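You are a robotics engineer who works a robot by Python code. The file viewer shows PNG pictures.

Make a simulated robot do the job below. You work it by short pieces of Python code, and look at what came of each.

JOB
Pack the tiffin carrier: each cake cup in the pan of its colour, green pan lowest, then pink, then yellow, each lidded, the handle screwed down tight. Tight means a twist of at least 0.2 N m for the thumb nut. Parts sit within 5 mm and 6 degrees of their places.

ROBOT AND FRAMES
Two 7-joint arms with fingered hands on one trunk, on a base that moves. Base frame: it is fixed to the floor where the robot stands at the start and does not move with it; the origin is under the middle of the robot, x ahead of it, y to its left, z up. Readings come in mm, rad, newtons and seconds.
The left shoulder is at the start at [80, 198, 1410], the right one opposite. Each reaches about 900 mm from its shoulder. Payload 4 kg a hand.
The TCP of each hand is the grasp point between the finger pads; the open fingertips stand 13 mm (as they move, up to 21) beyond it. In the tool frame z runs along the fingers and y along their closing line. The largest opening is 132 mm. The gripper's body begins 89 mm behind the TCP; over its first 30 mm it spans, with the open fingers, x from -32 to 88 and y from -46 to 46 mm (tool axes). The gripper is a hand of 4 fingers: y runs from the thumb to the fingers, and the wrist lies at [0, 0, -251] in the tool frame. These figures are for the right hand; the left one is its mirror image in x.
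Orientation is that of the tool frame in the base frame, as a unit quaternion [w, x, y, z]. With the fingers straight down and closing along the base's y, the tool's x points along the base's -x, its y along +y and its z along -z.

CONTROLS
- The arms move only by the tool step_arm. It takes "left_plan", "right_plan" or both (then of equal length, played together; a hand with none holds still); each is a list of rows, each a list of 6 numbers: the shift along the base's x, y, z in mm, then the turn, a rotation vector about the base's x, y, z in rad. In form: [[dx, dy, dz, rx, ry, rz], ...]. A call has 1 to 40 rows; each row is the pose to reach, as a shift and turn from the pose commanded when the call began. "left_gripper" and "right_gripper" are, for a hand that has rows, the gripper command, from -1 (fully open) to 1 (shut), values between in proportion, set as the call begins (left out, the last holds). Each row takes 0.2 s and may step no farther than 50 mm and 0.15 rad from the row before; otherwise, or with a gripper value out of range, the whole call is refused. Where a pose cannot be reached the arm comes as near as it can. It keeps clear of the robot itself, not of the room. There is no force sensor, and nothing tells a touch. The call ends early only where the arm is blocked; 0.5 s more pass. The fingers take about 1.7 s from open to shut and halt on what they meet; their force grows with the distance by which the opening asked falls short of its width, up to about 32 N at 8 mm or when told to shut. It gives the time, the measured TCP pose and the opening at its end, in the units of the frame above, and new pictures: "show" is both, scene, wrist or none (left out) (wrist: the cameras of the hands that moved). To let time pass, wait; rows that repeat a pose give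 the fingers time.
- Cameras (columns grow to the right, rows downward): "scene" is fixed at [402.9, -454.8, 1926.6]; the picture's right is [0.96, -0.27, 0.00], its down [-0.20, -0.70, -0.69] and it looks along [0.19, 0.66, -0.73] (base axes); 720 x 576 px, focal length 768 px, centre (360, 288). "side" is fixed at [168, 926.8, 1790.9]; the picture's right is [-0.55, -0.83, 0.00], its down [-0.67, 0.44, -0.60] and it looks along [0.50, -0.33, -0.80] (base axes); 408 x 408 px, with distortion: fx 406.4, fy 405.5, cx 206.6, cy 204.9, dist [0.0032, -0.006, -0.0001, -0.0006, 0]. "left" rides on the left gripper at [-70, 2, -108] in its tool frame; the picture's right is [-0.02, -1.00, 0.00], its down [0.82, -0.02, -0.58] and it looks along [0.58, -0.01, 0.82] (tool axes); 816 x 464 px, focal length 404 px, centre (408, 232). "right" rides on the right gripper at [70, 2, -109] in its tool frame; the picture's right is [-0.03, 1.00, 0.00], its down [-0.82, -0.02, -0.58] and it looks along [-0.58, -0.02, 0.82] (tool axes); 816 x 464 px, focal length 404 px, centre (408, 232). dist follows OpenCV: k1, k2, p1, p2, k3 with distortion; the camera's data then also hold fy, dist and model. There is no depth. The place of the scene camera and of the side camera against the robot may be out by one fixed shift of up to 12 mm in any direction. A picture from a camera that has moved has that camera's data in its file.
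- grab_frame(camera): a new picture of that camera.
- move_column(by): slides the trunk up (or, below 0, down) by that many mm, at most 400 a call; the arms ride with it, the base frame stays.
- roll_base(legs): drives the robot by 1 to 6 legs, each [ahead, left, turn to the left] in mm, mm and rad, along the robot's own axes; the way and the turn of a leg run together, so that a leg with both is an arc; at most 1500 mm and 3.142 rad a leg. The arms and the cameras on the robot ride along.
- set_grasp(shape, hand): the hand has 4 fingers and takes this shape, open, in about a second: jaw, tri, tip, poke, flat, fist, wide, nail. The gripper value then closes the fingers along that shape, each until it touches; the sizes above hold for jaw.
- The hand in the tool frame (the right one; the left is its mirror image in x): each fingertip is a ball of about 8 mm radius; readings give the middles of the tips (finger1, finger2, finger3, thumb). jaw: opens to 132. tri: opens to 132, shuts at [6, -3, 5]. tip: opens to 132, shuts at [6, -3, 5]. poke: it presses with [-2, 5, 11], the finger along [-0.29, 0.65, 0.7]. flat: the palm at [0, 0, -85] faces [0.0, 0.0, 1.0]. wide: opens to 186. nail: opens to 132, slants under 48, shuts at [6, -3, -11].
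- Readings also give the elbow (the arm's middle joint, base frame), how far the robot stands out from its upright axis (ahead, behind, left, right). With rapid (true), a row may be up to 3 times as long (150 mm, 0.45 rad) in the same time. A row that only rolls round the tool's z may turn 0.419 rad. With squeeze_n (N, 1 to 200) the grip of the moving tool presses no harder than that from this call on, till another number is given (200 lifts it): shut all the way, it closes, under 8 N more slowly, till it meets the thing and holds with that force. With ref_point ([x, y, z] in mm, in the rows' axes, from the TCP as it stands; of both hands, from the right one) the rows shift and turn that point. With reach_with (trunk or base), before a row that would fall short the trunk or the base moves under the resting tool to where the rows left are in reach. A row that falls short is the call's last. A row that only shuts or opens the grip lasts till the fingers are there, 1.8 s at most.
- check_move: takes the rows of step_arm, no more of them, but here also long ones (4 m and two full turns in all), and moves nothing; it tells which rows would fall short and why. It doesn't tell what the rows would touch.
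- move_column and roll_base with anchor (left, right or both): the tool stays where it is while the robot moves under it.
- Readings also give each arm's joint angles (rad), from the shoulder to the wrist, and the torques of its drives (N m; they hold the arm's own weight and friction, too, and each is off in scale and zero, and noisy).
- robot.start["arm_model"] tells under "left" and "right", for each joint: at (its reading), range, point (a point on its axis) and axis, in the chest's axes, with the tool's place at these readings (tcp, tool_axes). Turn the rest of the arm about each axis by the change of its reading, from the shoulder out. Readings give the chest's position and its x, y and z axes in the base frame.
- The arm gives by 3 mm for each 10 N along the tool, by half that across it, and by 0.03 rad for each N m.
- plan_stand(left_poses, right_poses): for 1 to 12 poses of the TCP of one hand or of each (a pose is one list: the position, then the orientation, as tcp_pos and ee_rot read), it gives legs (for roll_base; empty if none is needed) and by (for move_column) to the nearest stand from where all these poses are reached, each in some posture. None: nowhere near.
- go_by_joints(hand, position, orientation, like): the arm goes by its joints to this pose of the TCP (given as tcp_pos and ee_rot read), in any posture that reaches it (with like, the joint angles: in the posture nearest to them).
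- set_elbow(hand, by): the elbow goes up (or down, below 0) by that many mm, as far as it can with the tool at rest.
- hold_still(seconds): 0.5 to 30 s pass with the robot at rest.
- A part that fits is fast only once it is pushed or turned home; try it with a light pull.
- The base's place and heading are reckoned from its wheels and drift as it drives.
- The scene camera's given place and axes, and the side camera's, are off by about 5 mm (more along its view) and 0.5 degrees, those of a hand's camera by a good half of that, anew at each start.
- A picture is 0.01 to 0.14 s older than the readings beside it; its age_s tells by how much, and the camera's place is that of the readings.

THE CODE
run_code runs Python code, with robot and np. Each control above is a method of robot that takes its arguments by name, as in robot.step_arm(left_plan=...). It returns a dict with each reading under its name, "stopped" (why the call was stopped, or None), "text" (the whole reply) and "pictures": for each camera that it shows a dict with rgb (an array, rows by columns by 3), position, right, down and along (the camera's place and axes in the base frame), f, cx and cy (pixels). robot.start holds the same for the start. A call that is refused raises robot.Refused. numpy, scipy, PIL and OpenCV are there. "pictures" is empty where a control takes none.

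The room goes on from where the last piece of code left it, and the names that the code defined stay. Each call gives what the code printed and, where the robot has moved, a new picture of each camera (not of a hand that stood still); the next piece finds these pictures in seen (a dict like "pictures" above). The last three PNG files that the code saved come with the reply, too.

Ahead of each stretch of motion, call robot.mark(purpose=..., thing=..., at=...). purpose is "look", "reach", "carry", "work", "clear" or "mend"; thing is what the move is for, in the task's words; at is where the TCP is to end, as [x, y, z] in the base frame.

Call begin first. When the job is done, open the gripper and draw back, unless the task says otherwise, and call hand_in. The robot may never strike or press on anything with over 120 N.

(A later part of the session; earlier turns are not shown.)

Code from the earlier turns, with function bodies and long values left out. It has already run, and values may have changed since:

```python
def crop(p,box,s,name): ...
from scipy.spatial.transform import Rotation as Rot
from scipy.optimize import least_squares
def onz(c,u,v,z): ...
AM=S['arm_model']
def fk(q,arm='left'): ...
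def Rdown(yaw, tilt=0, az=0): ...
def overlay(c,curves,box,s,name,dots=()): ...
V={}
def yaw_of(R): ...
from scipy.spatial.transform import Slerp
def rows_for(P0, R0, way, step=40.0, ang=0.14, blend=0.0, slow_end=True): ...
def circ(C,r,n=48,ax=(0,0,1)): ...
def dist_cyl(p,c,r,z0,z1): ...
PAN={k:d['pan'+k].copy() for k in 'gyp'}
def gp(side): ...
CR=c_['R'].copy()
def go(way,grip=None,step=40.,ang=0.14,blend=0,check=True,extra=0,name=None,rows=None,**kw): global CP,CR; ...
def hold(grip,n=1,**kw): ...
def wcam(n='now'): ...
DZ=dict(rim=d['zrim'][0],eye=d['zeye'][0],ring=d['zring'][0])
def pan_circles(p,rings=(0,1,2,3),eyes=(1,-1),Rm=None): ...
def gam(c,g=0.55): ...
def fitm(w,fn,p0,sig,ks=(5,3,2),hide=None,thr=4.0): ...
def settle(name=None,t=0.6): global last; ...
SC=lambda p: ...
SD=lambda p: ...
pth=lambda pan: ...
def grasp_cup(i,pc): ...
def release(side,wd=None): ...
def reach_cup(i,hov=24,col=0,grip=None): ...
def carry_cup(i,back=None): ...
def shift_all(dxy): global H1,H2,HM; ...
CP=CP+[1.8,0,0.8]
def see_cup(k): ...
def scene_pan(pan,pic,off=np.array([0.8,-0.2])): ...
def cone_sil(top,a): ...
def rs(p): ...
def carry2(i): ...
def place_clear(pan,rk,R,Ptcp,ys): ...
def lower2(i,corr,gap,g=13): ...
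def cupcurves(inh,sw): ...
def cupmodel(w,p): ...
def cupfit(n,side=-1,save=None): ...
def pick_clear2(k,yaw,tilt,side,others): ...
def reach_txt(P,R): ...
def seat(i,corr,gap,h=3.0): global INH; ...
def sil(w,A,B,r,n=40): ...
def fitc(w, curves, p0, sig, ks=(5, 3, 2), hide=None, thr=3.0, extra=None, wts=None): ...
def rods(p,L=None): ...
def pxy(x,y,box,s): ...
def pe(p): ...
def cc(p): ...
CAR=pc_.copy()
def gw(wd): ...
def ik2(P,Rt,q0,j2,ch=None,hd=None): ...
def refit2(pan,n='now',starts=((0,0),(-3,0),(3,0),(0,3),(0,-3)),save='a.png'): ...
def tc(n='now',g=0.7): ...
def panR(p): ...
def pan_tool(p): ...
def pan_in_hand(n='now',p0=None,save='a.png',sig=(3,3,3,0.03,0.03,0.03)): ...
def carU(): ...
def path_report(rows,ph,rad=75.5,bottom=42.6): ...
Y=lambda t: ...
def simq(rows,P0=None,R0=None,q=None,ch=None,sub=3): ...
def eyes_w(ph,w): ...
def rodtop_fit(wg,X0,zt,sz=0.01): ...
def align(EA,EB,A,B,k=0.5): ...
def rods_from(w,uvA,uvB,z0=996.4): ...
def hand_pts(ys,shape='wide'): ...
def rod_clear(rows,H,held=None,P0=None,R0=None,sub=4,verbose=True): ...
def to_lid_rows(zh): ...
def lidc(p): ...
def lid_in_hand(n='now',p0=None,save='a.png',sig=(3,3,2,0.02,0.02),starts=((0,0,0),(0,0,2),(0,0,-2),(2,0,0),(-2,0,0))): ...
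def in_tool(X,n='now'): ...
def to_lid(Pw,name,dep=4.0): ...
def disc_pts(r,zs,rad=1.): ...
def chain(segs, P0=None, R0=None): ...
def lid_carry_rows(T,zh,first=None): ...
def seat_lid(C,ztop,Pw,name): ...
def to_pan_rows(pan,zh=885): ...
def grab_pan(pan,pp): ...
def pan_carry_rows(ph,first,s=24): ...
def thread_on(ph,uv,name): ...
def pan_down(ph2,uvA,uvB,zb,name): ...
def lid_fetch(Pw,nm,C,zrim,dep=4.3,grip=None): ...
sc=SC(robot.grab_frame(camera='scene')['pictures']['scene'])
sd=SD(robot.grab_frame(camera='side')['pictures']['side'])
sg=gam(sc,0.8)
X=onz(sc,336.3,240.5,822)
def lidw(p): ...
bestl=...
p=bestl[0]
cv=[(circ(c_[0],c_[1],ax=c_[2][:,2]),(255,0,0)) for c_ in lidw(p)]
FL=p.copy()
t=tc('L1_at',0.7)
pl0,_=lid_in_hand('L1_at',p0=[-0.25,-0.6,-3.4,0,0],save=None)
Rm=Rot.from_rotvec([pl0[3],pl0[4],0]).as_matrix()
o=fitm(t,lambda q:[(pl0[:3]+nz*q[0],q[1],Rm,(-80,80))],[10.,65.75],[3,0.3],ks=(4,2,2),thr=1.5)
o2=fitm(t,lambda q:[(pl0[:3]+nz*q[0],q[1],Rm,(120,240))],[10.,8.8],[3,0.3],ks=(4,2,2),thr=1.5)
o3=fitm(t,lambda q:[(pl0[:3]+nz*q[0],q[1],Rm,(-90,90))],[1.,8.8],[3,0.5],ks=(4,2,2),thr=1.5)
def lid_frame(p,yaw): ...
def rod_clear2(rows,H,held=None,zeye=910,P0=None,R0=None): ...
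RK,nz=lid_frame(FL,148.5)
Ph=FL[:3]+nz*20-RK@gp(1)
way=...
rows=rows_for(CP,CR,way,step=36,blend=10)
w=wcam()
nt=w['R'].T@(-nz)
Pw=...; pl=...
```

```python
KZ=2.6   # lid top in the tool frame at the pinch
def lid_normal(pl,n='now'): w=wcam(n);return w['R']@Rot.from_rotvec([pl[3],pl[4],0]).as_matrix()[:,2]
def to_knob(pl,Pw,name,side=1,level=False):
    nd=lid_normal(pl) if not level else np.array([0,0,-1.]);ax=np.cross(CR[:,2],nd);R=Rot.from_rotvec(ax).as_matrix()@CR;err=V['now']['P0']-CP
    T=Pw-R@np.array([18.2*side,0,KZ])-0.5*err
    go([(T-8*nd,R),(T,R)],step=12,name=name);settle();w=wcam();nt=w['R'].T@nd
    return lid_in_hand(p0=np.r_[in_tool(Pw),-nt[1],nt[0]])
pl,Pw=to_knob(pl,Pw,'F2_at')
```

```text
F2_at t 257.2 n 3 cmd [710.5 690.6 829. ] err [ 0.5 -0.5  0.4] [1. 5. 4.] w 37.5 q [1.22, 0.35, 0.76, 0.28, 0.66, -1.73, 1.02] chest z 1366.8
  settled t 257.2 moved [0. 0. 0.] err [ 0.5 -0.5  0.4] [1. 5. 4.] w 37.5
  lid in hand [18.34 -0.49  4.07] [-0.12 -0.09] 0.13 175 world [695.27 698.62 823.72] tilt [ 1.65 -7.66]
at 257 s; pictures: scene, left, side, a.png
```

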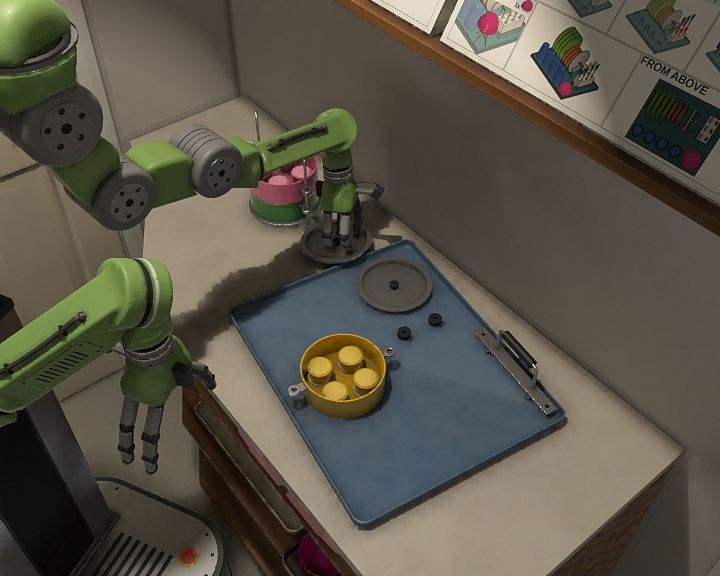

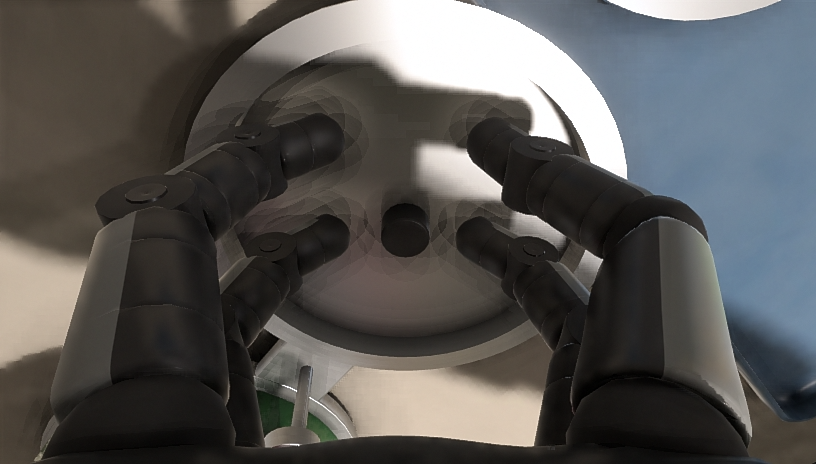

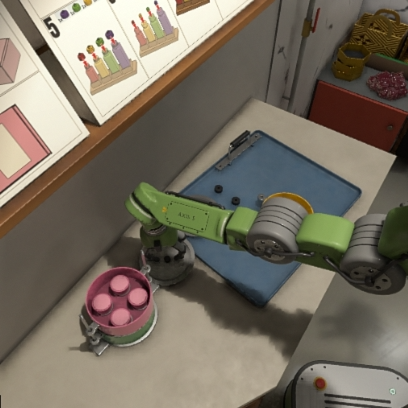

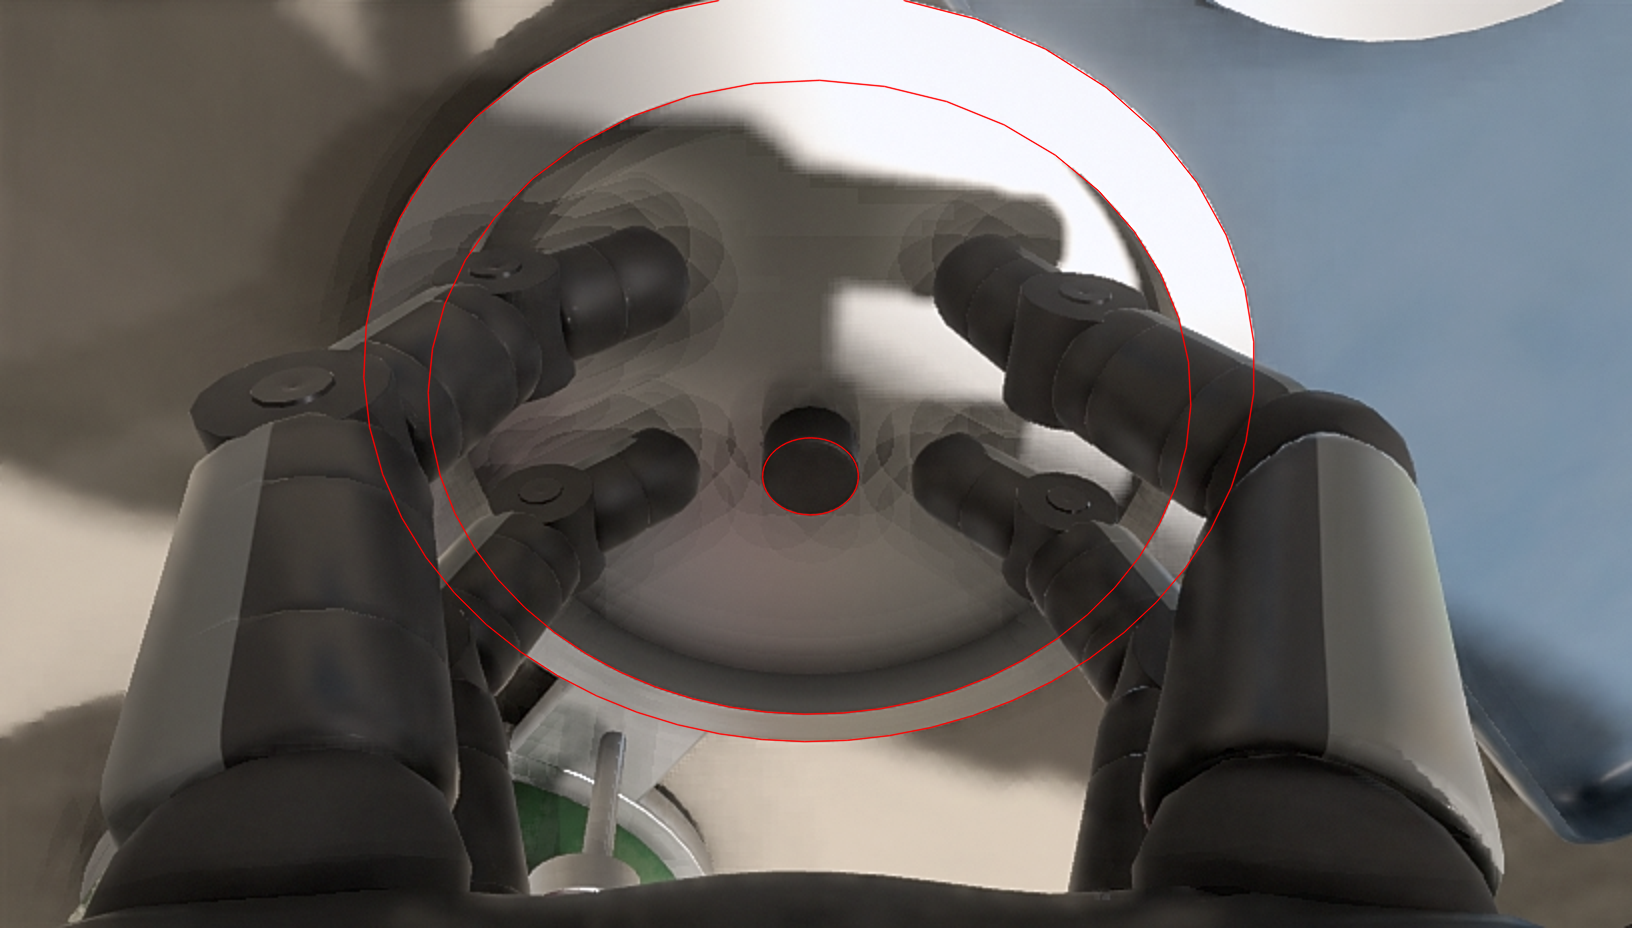

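```python
def pinch_knob(pl,name,side=1):
    e=np.array([pl[0]-18.2*side,pl[1],pl[2]-2.2])
    if abs(e[0])>1.2 or abs(e[2])>0.9 or abs(e[1])>2: go([(CP+CR@(e*[0.8,0.5,1]),CR)],step=5);settle();pl,Pw=lid_in_hand(p0=pl-np.r_[e*[0.8,0.5,1],0,0],save=None)
    assert pl[2]<3.6 and abs(pl[0]-18.2*side)<2
    hold(gw(6),squeeze_n=18,name=name);settle();print(V['now']['tips']);return lid_in_hand(p0=pl)
pl,Pw=pinch_knob(pl,'F2_grip')
```

```text
v137 t 257.6 n 1 cmd [710.3 690.2 827.1] err [1.6 0.2 2.3] [1. 4. 4.] w 37.5 q [1.22, 0.36, 0.76, 0.28, 0.66, -1.72, 1.02] chest z 1367.4
  settled t 257.6 moved [0. 0. 0.] err [1.6 0.2 2.3] [1. 4. 4.] w 37.5
  lid in hand [18.49 -1.11  3.55] [-0.01 -0.04] 0.13 176 world [695.69 698.47 824.32] tilt [ 1.64 -7.73]
F2_grip t 258.3 n 1 cmd [710.3 690.2 827.1] err [1.3 0.8 2.3] [-0.  1.  4.] w 10.2 q [1.22, 0.36, 0.75, 0.28, 0.66, -1.72, 1.02] chest z 1367.4
  settled t 258.3 moved [0. 0. 0.] err [1.3 0.8 2.3] [-0.  1.  4.] w 10.2
[[-17.6  13.4   4.2]
 [ 18.8  15.5   6.7]
 [ 18.5 -16.1   6.9]
 [-18.  -13.2   6.1]]
  lid in hand [18.34 -0.55  3.95] [-0.05 -0.01] 0.13 161 world [695.83 699.46 823.79] tilt [ 1.77 -7.73]
at 258 s; pictures: scene, left, side, a.png
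```

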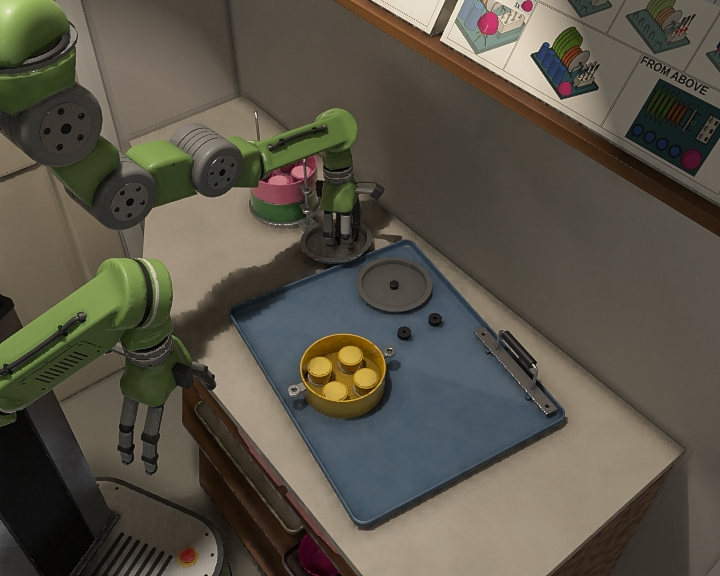

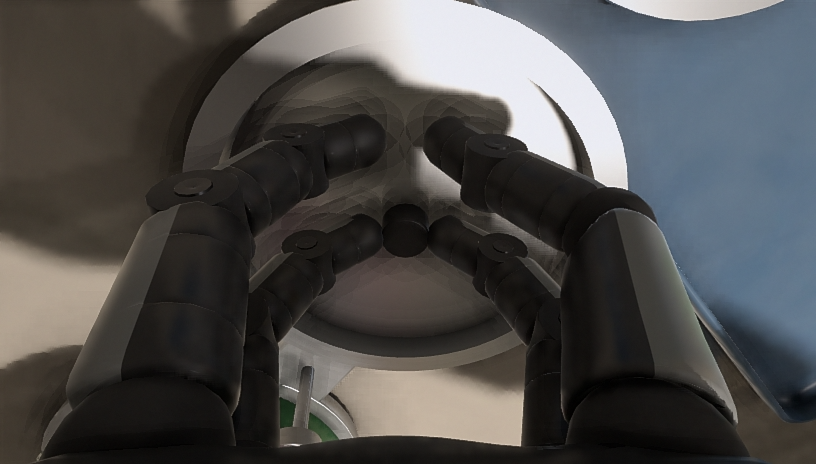

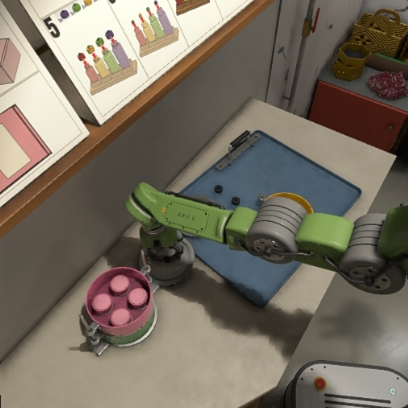

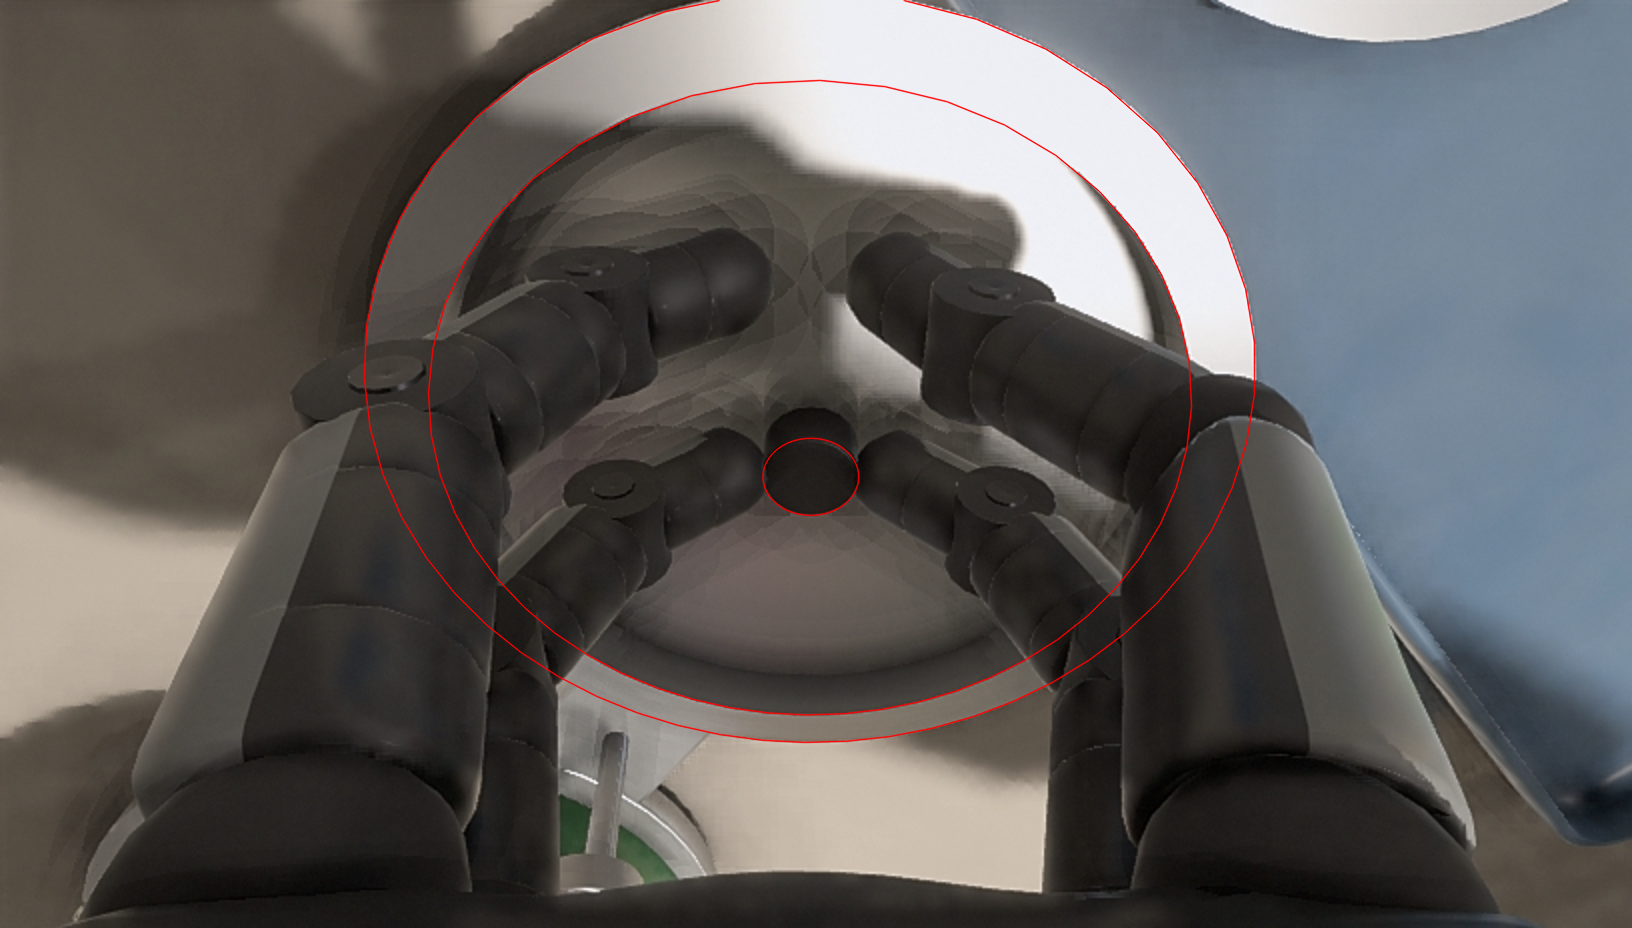

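```python
u,n=carU();K0=CP+CR@np.array([18.2,0,4.]);RL=Rdown(148.5)
robot.mark(purpose='mend',thing='lid',at=list(CP+[8,-22,45]))
Rm=Slerp([0,1],Rot.from_matrix([CR,RL]));PK=lambda K,R:(K-R@np.array([18.2,0,4.]),R)
way=[PK(K0+[0.3,-0.8,9],CR),PK(K0+np.r_[-10*u,19],Rm(0.4).as_matrix()),PK(K0+np.r_[-24*u,40],RL)]
go(way,blend=3,step=12,name='F2_up');settle();print(V['now']['tips']);pl,Pw=lid_in_hand(p0=pl)
```

```text
F2_up t 259.8 n 5 cmd [718.7 667.  865.4] err [-0.6 -0.1 -2. ] [-2.  1.  3.] w 10.2 q [1.1, 0.22, 0.96, 0.32, 0.57, -1.82, 1.2] chest z 1366.0
  settled t 259.8 moved [0. 0. 0.] err [-0.6 -0.1 -2. ] [-2.  1.  3.] w 10.2
[[-18.1   5.6   0.5]
 [ 18.4  13.1   4.4]
 [ 17.6 -15.    4.9]
 [-17.8  -5.9   2.2]]
  lid in hand [18.27 -0.6   3.02] [-0.66  0.07] 0.18 148 world [702.17 675.89 860.37] tilt [0.23 0.49]
at 260 s; pictures: scene, left, side, a.png
```

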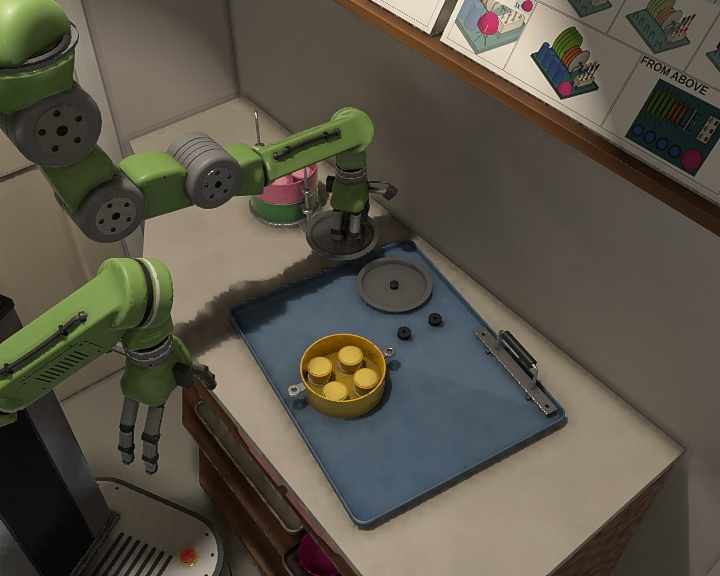

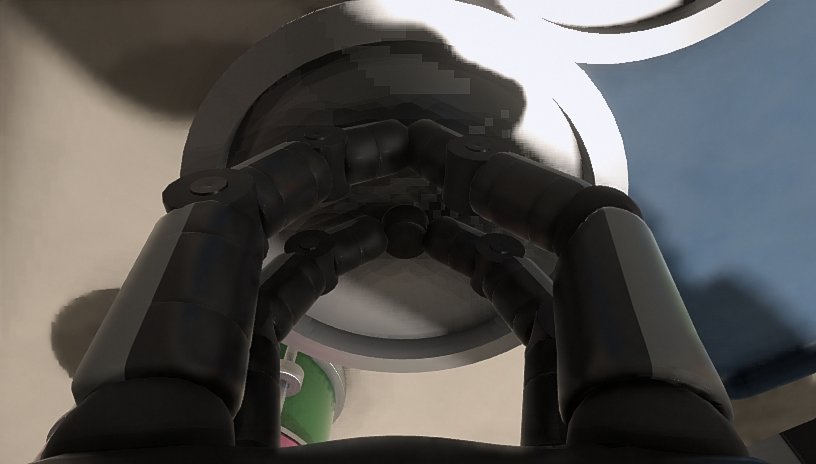

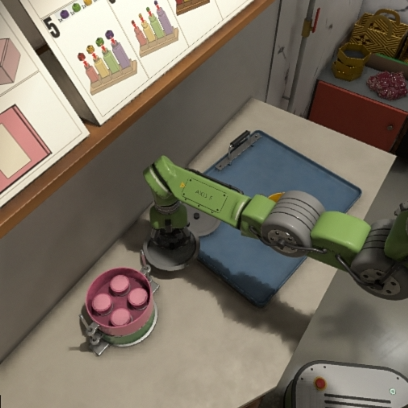

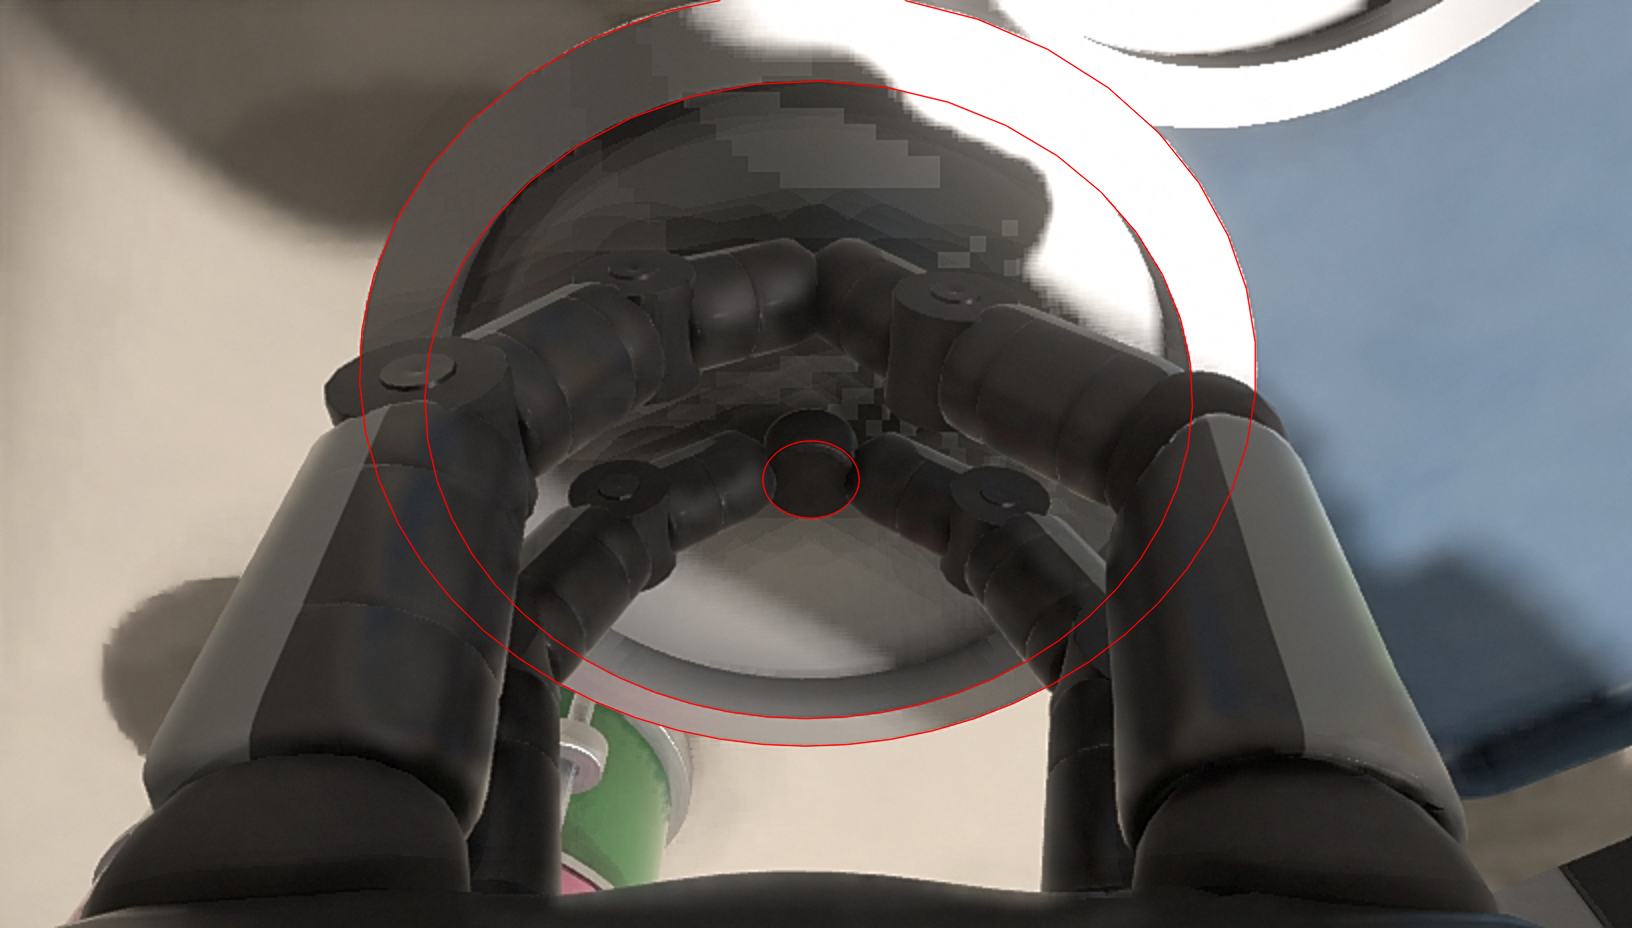

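```python
for i in range(2):
    settle(t=1.6);pl,Pw=lid_in_hand(p0=pl,save=None,starts=((0,0,0),));print(V['now']['tips'][1:3],last['time_s'])
overlay(tc('now',0.5),[],(330,180,480,290),7,'a.png')
```

```text
settled t 259.8 moved [0. 0. 0.] err [-0.6 -0.1 -2. ] [-2.  1.  3.] w 10.2
  lid in hand [18.27 -0.6   3.03] [-0.67  0.08] 0.17 148 world [702.17 675.89 860.36] tilt [0.23 0.5 ]
[[ 18.4  13.1   4.4]
 [ 17.6 -15.    4.9]] 259.8
  settled t 259.8 moved [0. 0. 0.] err [-0.6 -0.1 -2. ] [-2.  1.  3.] w 10.2
  lid in hand [18.27 -0.59  3.03] [-0.66  0.08] 0.17 147 world [702.18 675.89 860.36] tilt [0.23 0.49]
[[ 18.4  13.1   4.4]
 [ 17.6 -15.    4.9]] 259.8
at 260 s; pictures: a.png
```

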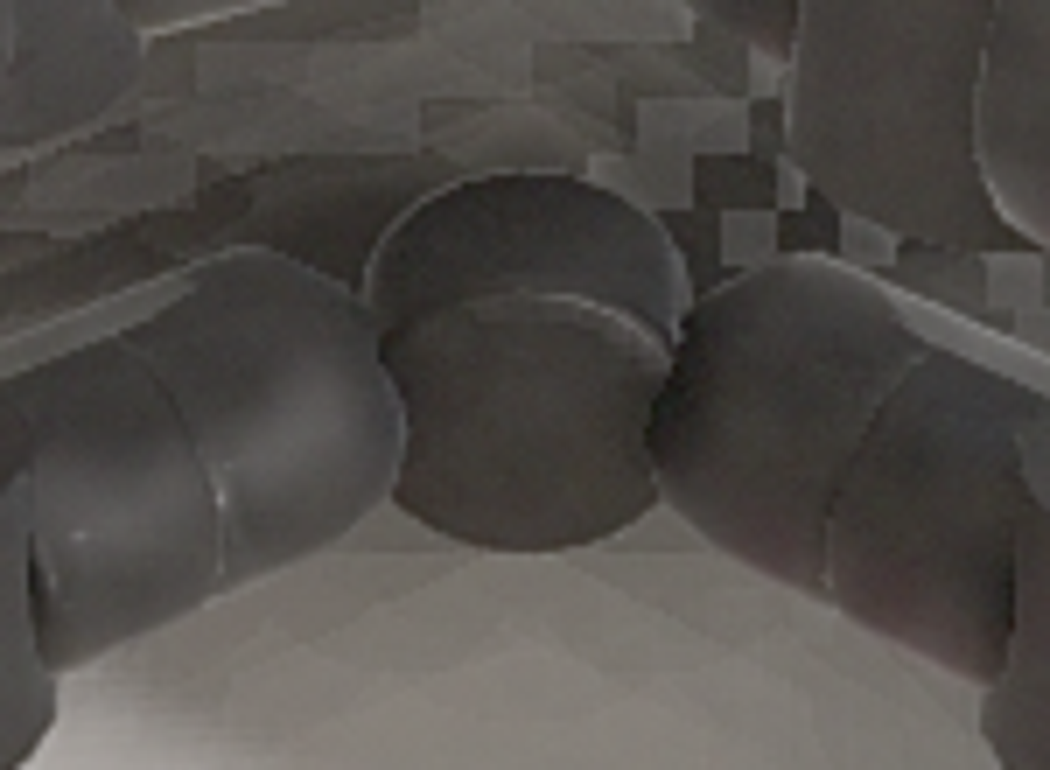

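```python
o=refit2;PAN['p']=np.array([621.6,864.0,np.radians(109.9)]);_dz=dict(DZ)
w=gam(wcam('L2_over'),0.7);w.pop('sm')
ppk=fitm(w,lambda p:pan_circles(p,()),np.r_[PAN['p'],60.9],[4,4,0.04,2],ks=(7,4,2),thr=3);print('pink pan as seen at yaw 148',ppk)
CPK=0.5*(ppk[0][:2]+[621.6,864.0]);print(CPK)
def knob_carry(pl,C,zrim,name,lift=None):
    T=np.array(C)-(CR@pl[:3])[:2];C0=CP[:2];L=lambda t:C0+t*(T-C0);D=np.linalg.norm(T-C0);tt=max(0.03,(D-205)/D)
    way=([(CP+[0,0,lift],CR)] if lift else [])+[(np.r_[L(tt*0.5),1005],CR),(np.r_[L(tt),1036],CR),(np.r_[L(0.92),1036],CR),(np.r_[T,1030],CR)]
    rows=chain([(way,dict(step=30,blend=9)),([(np.r_[T,zrim+3+16.5+pl[2]],CR)],dict(step=28))])
    if lift: rows=[[0,0,6.,0,0,0]]+rows
    held=disc_pts(75,(1,6,12))+np.r_[pl[:3],0];m=rod_clear(rows,hand_pts([14]*4,'jaw'),held);assert m>=12;print('  j2',simq(rows)[:,1].min())
    go(None,rows=rows,name=name);settle();print(V['now']['tips'][1:3]);pl,Pw=lid_in_hand(p0=pl);return pl,Pw
robot.mark(purpose='carry',thing='lid',at=[637.,854.5,923.])
pl,Pw=knob_carry(pl,CPK,917.3,'F2_over')
```

```text
pink pan as seen at yaw 148 (array([621.94, 863.88,   1.92,  61.15]), 0.23, 198)
[621.77 863.94]
  rod clearance [33, 32, 31, 31, 30, 29, 25, 24, 24, 24, 24, 24, 22, 22, 15, 14, 14, 14, 14]
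  j2 0.17441565838178763
F2_over t 264.2 n 19 cmd [637.7 854.9 939.8] err [ 0.8 -0.6  1.1] [-5. -0.  3.] w 10.5 q [1.48, 0.41, 0.91, 0.32, 0.67, -2.02, 0.91] chest z 1368.5
  settled t 264.2 moved [0. 0. 0.] err [ 0.8 -0.6  1.1] [-5. -0.  3.] w 10.5
[[ 18.4  13.1   4.4]
 [ 17.4 -15.1   4.6]]
  lid in hand [18.1  -0.52  3.03] [-0.48  0.08] 0.16 150 world [622.73 863.23 937.87] tilt [0.18 0.18]
at 264 s; pictures: scene, left, side, a.png
```

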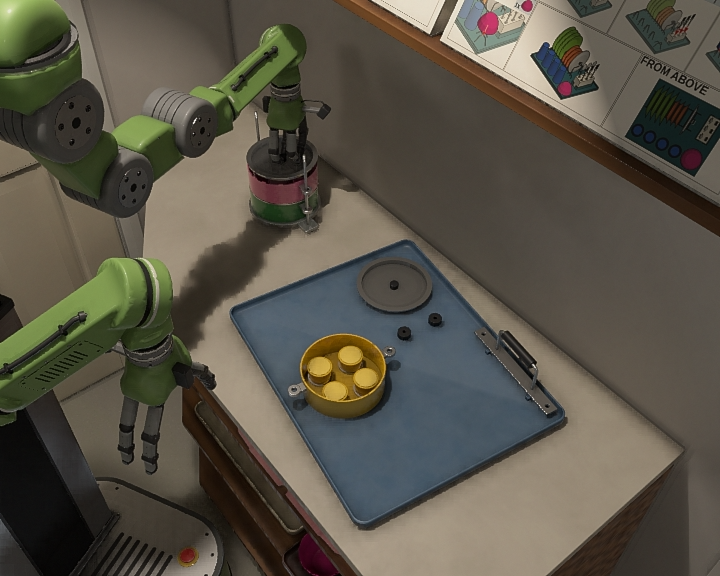

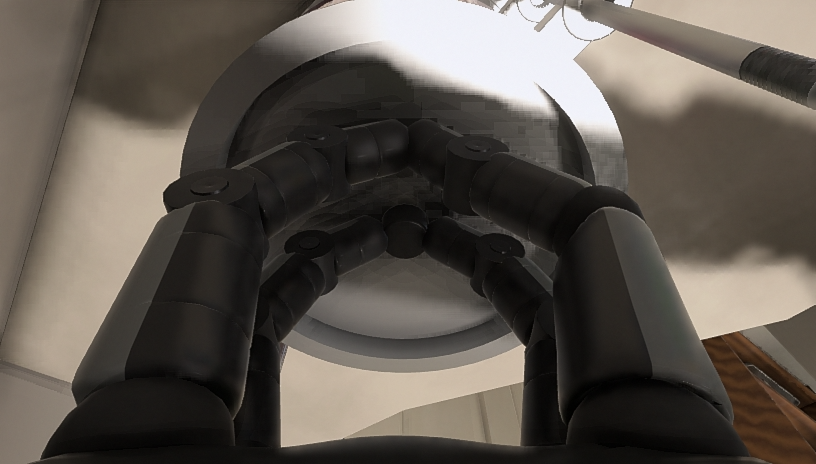

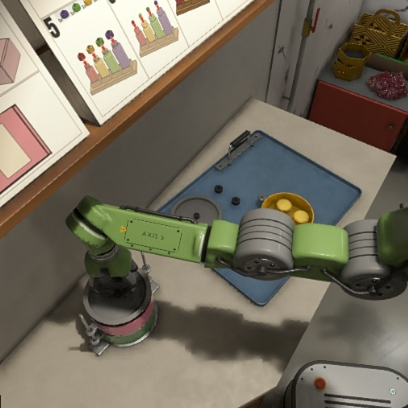

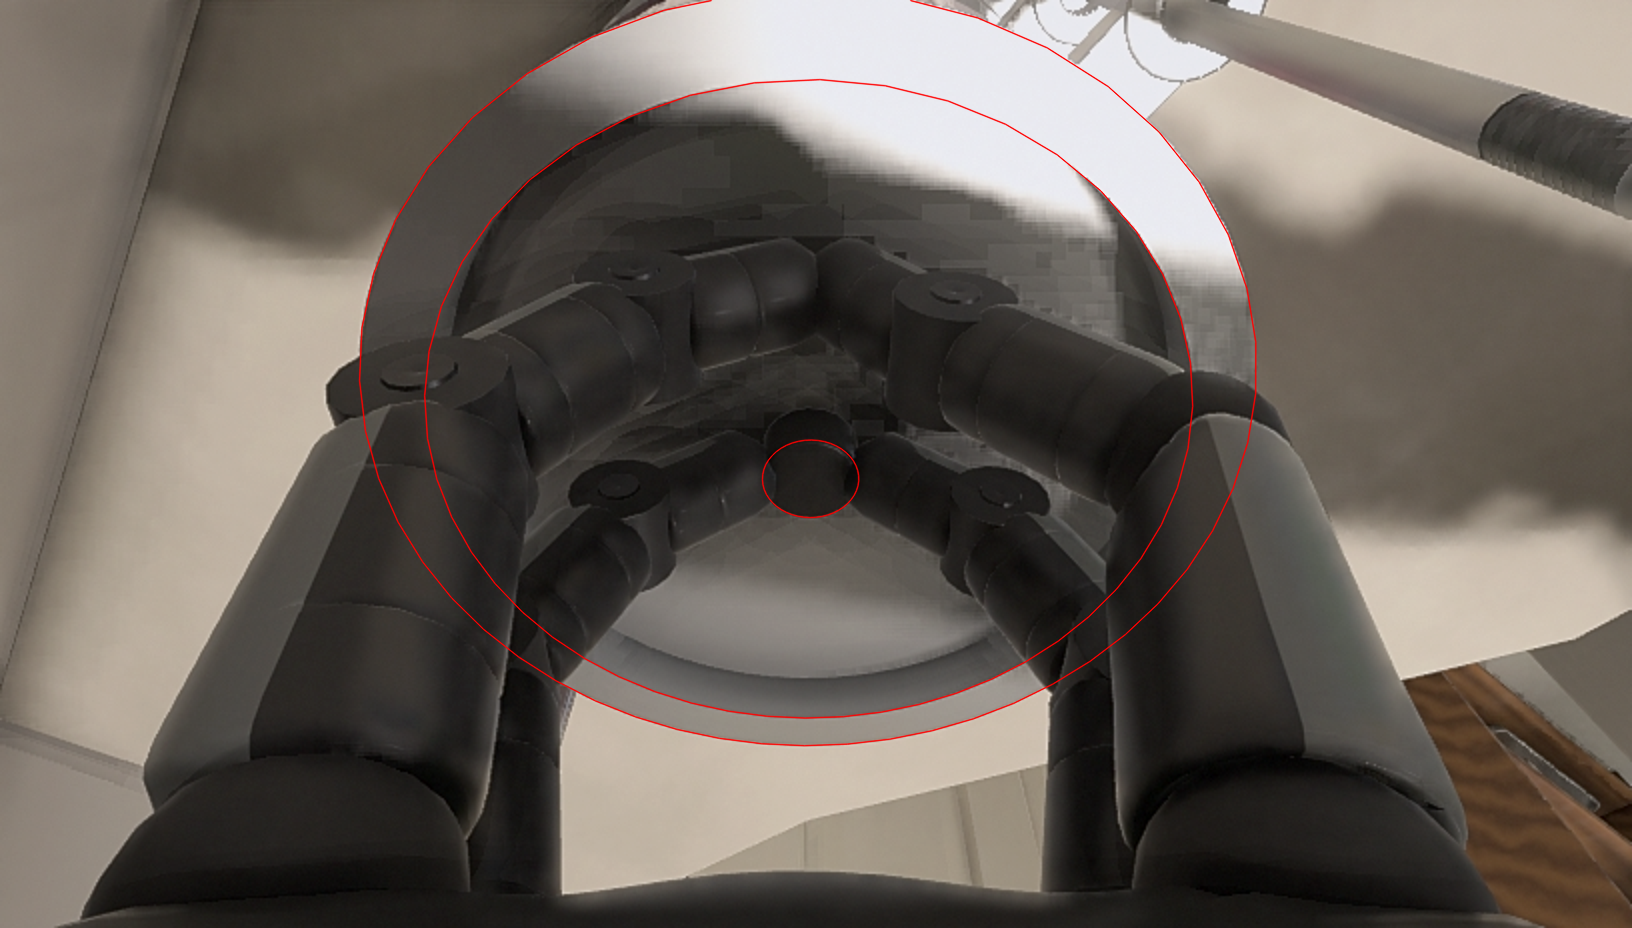

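```python
overlay(tc('now',0.6),[],(716,30,816,120),10,'c.png')
seat_lid(CPK,920.3,Pw,'F2_in');pl,Pw=lid_in_hand(p0=pl,save=None);print(V['now']['tq']-V['F2_over']['tq'])
sc=SC(robot.grab_frame(camera='scene')['pictures']['scene']);crop(gam(sc,0.8),(235,110,335,245),7,'b.png')
```

```text
[-0.55  0.4 ] -17.012546268723042
F2_in t 265.4 n 4 cmd [637.1 855.3 922.8] err [-0.5  0.6  0.5] [-4. -0.  3.] w 10.4 q [1.49, 0.42, 0.86, 0.33, 0.65, -1.96, 0.88] chest z 1368.5
  settled t 265.4 moved [0. 0. 0.] err [-0.5  0.6  0.5] [-4. -0.  3.] w 10.4
  lid in hand [18.11 -0.39  2.86] [-0.17  0.14] 0.17 149 world [620.9  865.01 920.43] tilt [-0.01 -0.01]
[-0.38 -1.58 -1.59 -1.24 -0.06  0.06 -0.07]
at 265 s; pictures: scene, left, side, c.png, b.png
```

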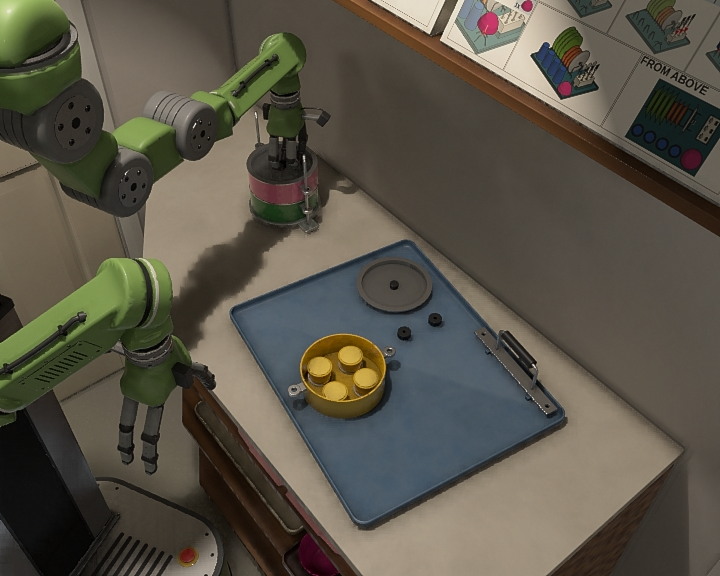

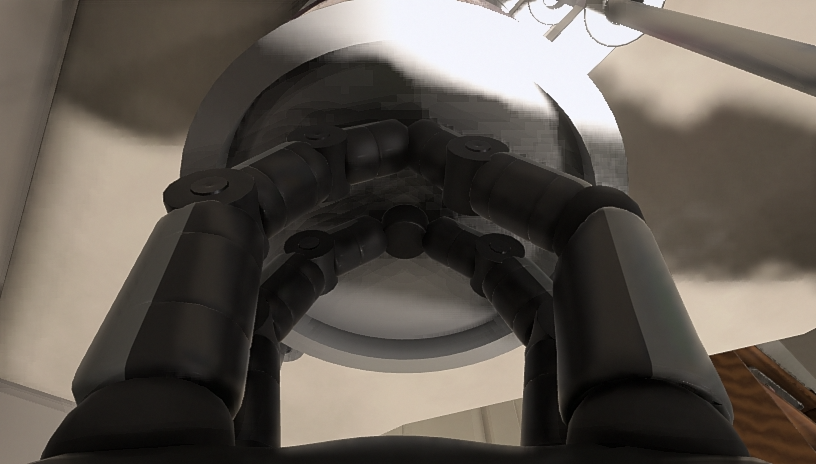

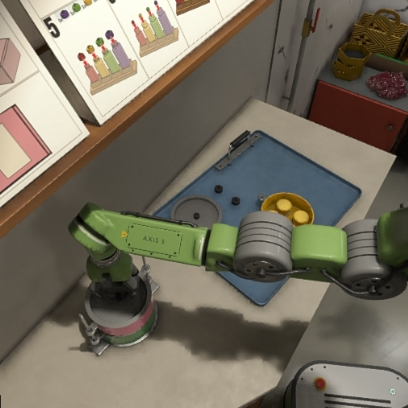

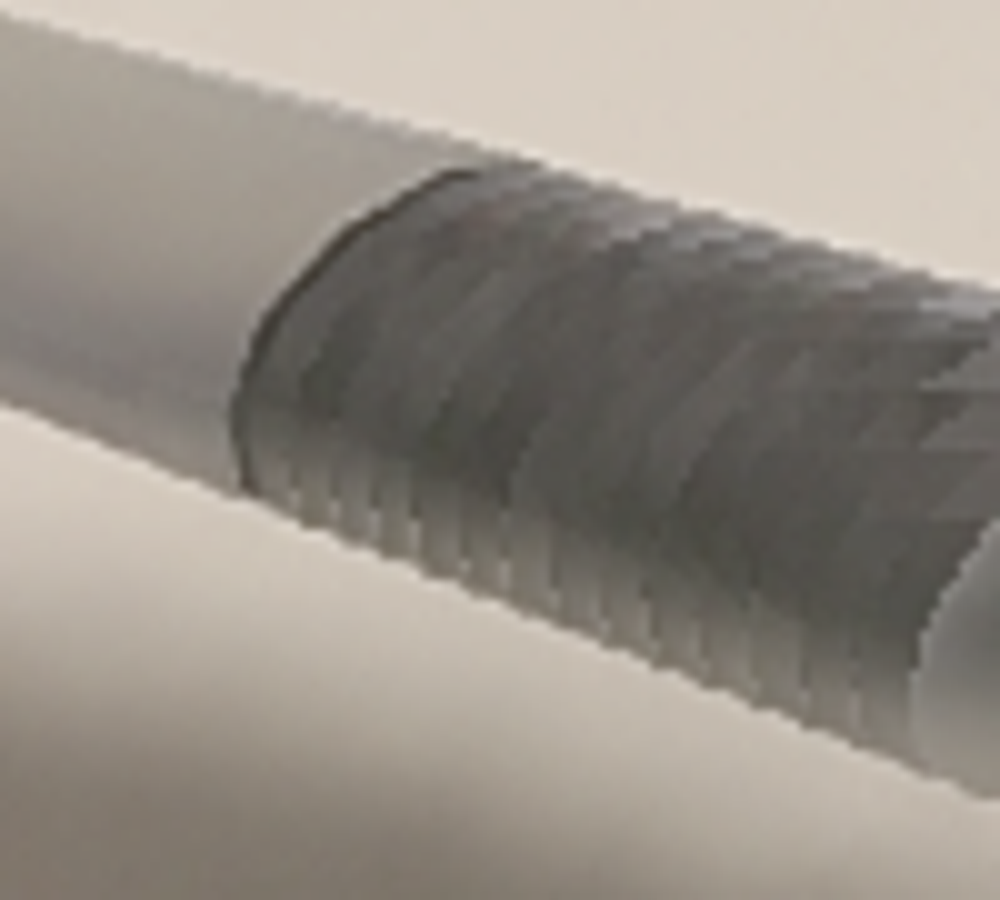

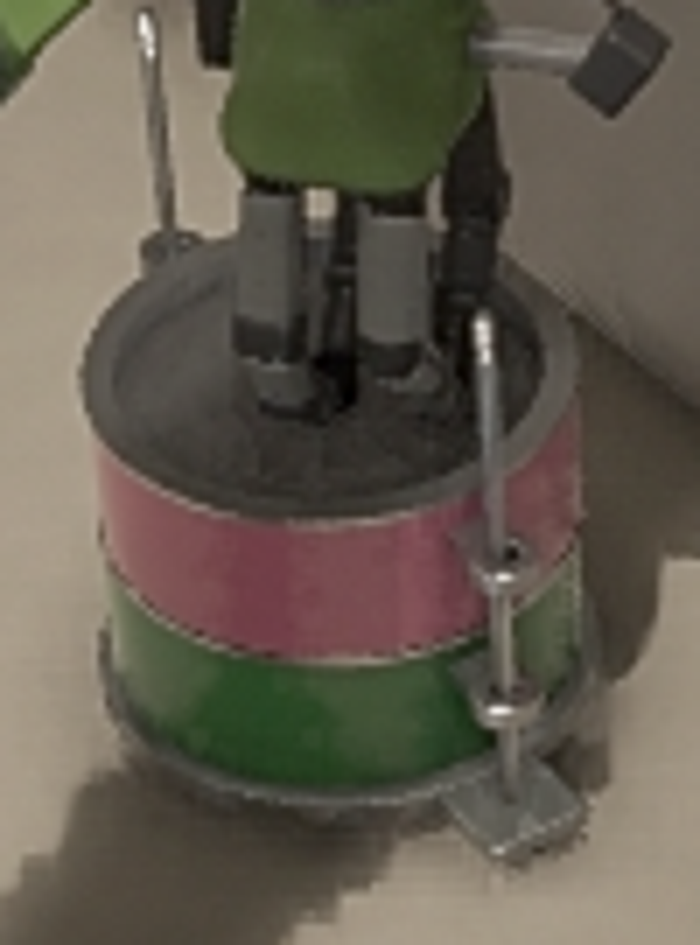

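```python
robot.mark(purpose='clear',thing='lid',at=list(CP+[0,0,95]))
hold(gw(40),name='F2_rel');settle();t=V['now']['tips'][:,1];print(t);assert abs(t).min()>20
pl,Pw=lid_in_hand(p0=pl,save=None);LID2=Pw.copy()
def to_pan_rows(pan,zh=885):
    T=PAN[pan][:2];y1=np.degrees(PAN[pan][2])+122;y0=yaw_of(CR);Y=lambda t:Rdown(y0+t*(y1-y0));C=CP[:2]
    way=[(np.r_[C,max(995,CP[2]+10)],CR),(np.r_[C+[4,-18],1026],CR),(np.array([668,760,1026.]),Y(0.1)),(np.array([695,640,1000.]),Y(0.35)),(np.array([665,T[1]+130,930.]),Y(0.8)),(np.r_[T+[6,14],zh+16],Y(1)),(np.r_[T,zh],Y(1))]
    return rows_for(CP,CR,way,step=44,blend=12)
rows=to_pan_rows('y',880);rod_clear(rows,hand_pts([91]*4));rod_clear(rows,hand_pts([50]*4,'jaw'));qq=simq(rows);print(qq[::2]);print(robot.check_move(left_plan=rows)['text'][:30])
```

```text
F2_rel t 266.7 n 1 cmd [637.1 855.3 922.8] err [-0.2  0.   1. ] [-2.  1.  4.] w 43.5 q [1.49, 0.42, 0.86, 0.33, 0.64, -1.96, 0.88] chest z 1367.0
  settled t 266.7 moved [0. 0. 0.] err [-0.2  0.   1. ] [-2.  1.  4.] w 43.5
[ 27.9  32.2 -33.3 -28.4]
  lid in hand [18.1  -0.15  3.54] [-0.14  0.02] 0.14 172 world [621.39 864.59 920.29] tilt [0.02 0.02]
  rod clearance [22, 25, 37, 56, 74, 59, 58, 72, 98, 126, 159, 195, 231, 267, 304, 334]
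  rod clearance [24, 25, 17, 21, 35, 29, 40, 74, 107, 140, 176, 214, 251, 289, 327, 358]
[[ 1.49  0.41  0.93  0.31  0.68 -2.04  0.92]
 [ 1.45  0.37  1.19  0.23  0.81 -2.26  1.09]
 [ 1.29  0.2   1.37  0.24  0.83 -2.29  1.24]
 [ 1.13  0.04  1.47  0.28  0.81 -2.26  1.34]
 [ 0.97 -0.15  1.56  0.36  0.78 -2.2   1.4 ]
 [ 0.8  -0.32  1.59  0.44  0.72 -2.11  1.47]
 [ 0.61 -0.46  1.61  0.49  0.68 -2.03  1.56]
 [ 0.41 -0.53  1.61  0.52  0.63 -1.95  1.69]]
every row is in reach
left fin
at 267 s; pictures: scene, left, side
```

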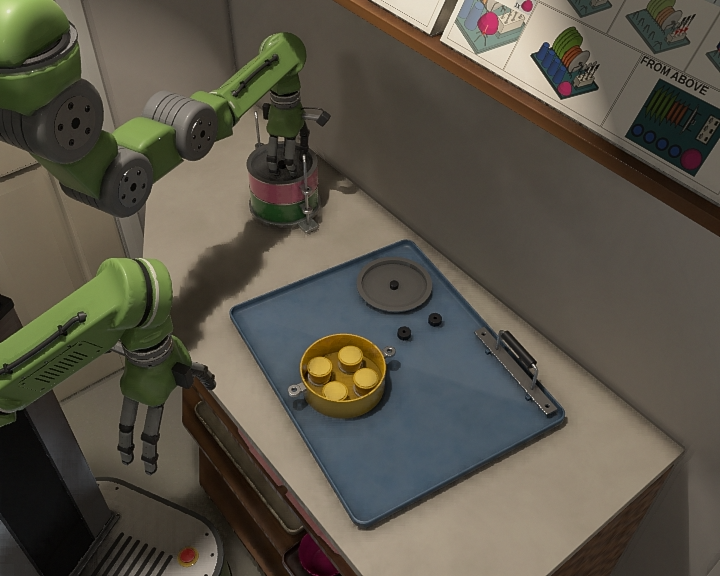

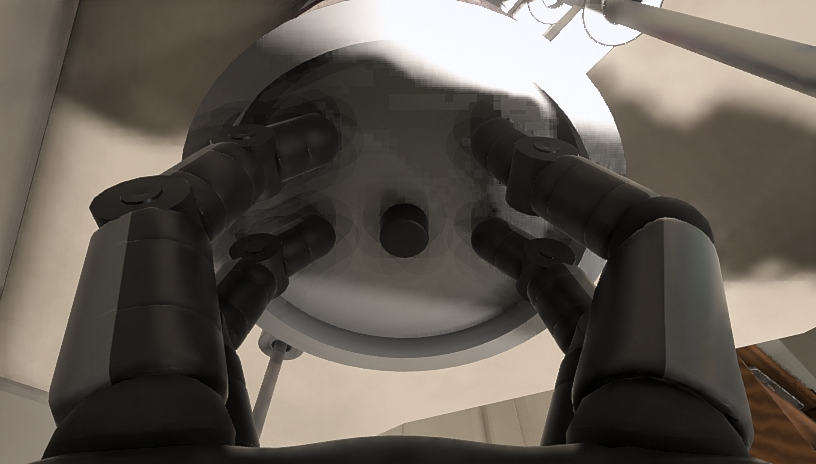

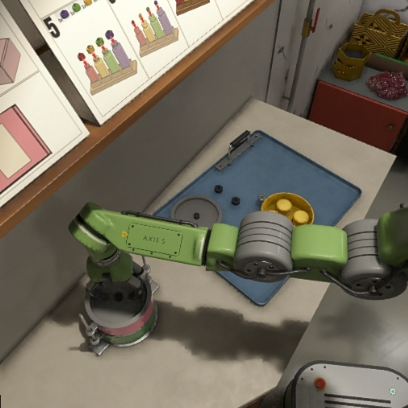

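```python
q=V['now']['q'];print(last['left_elbow'],last['chest position'])
for j2 in(0.42,0.48,0.54,0.58,0.62):
    q2,e,ez=ik2(V['now']['P0'],V['now']['R0'],q,j2);print(j2,q2,round(e,2),round(ez,1),simq(rows,q=q2)[-1])
```

```text
[419.3, 636.1, 1200.9] [62.7, 370.9, 1367.0]
0.42 [ 1.49  0.42  0.85  0.33  0.64 -1.96  0.88] 0.36 1200.3 [ 0.38 -0.54  1.58  0.53  0.62 -1.91  1.7 ]
0.48 [ 1.49  0.47  0.99  0.03  0.57 -1.81  0.81] 1.0 1234.7 [ 0.38 -0.54  1.61  0.48  0.6  -1.88  1.68]
0.54 [ 1.49  0.51  0.95  0.03  0.57 -1.82  0.81] 4.0 1236.4 [ 0.38 -0.54  1.62  0.47  0.6  -1.88  1.68]
0.58 [ 1.49  0.53  0.92  0.03  0.57 -1.82  0.81] 6.02 1237.6 [ 0.39 -0.54  1.62  0.46  0.6  -1.88  1.67]
0.62 [ 1.49  0.55  0.89  0.03  0.58 -1.83  0.82] 8.05 1238.8 [ 0.39 -0.53  1.62  0.46  0.6  -1.87  1.67]
at 267 s; pictures: none, as the robot has not moved
```

```python
def ik4(P,Rt,q0,j4):
    ch=np.array(last['chest position']);hd=last['robot x, y, heading'][2]
    Rc=Rot.from_euler('z',hd).as_matrix();p0,_,_=fk(V['now']['q']);off=p0-Rc.T@(V['now']['P0']-ch);Pc=Rc.T@(np.array(P)-ch)+off;Rr=Rc.T@Rt;rg=np.array(AM['left']['range'])
    def f(q):
        p,R,_=fk(q);return np.r_[p-Pc,200*Rot.from_matrix(R@Rr.T).as_rotvec(),100*(q[3]-j4),0.1*(q-q0)]
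    r=least_squares(f,np.clip(q0,rg[:,0]+1e-3,rg[:,1]-1e-3),bounds=(rg[:,0],rg[:,1]));return r.x,np.linalg.norm(r.fun[:6]),fk(r.x)[2][3][2]+ch[2]
for j4 in(0.33,0.55,0.7,0.85):
    q2,e,ez=ik4(V['now']['P0'],V['now']['R0'],q,j4);qq=simq(rows,q=q2);print(j4,q2,round(e,2),round(ez,1),qq[-1],qq[:,5].min())
```

```text
0.33 [ 1.49  0.43  0.85  0.33  0.65 -1.97  0.89] 0.0 1200.8 [ 0.38 -0.52  1.57  0.53  0.62 -1.92  1.71] -2.2907464635214123
0.55 [ 1.49  0.44  0.69  0.55  0.71 -2.08  0.95] 0.0 1177.6 [ 0.38 -0.45  1.3   0.84  0.71 -2.09  1.8 ] -2.44834376727063
0.7 [ 1.49  0.48  0.55  0.7   0.75 -2.15  0.99] 0.0 1163.2 [ 0.38 -0.38  1.12  1.01  0.77 -2.19  1.86] -2.559908004611325
0.85 [ 1.49  0.53  0.39  0.85  0.79 -2.22  1.04] 0.0 1150.3 [ 0.38 -0.3   0.94  1.18  0.84 -2.29  1.93] -2.6785114044703158
at 267 s; pictures: none, as the robot has not moved
```

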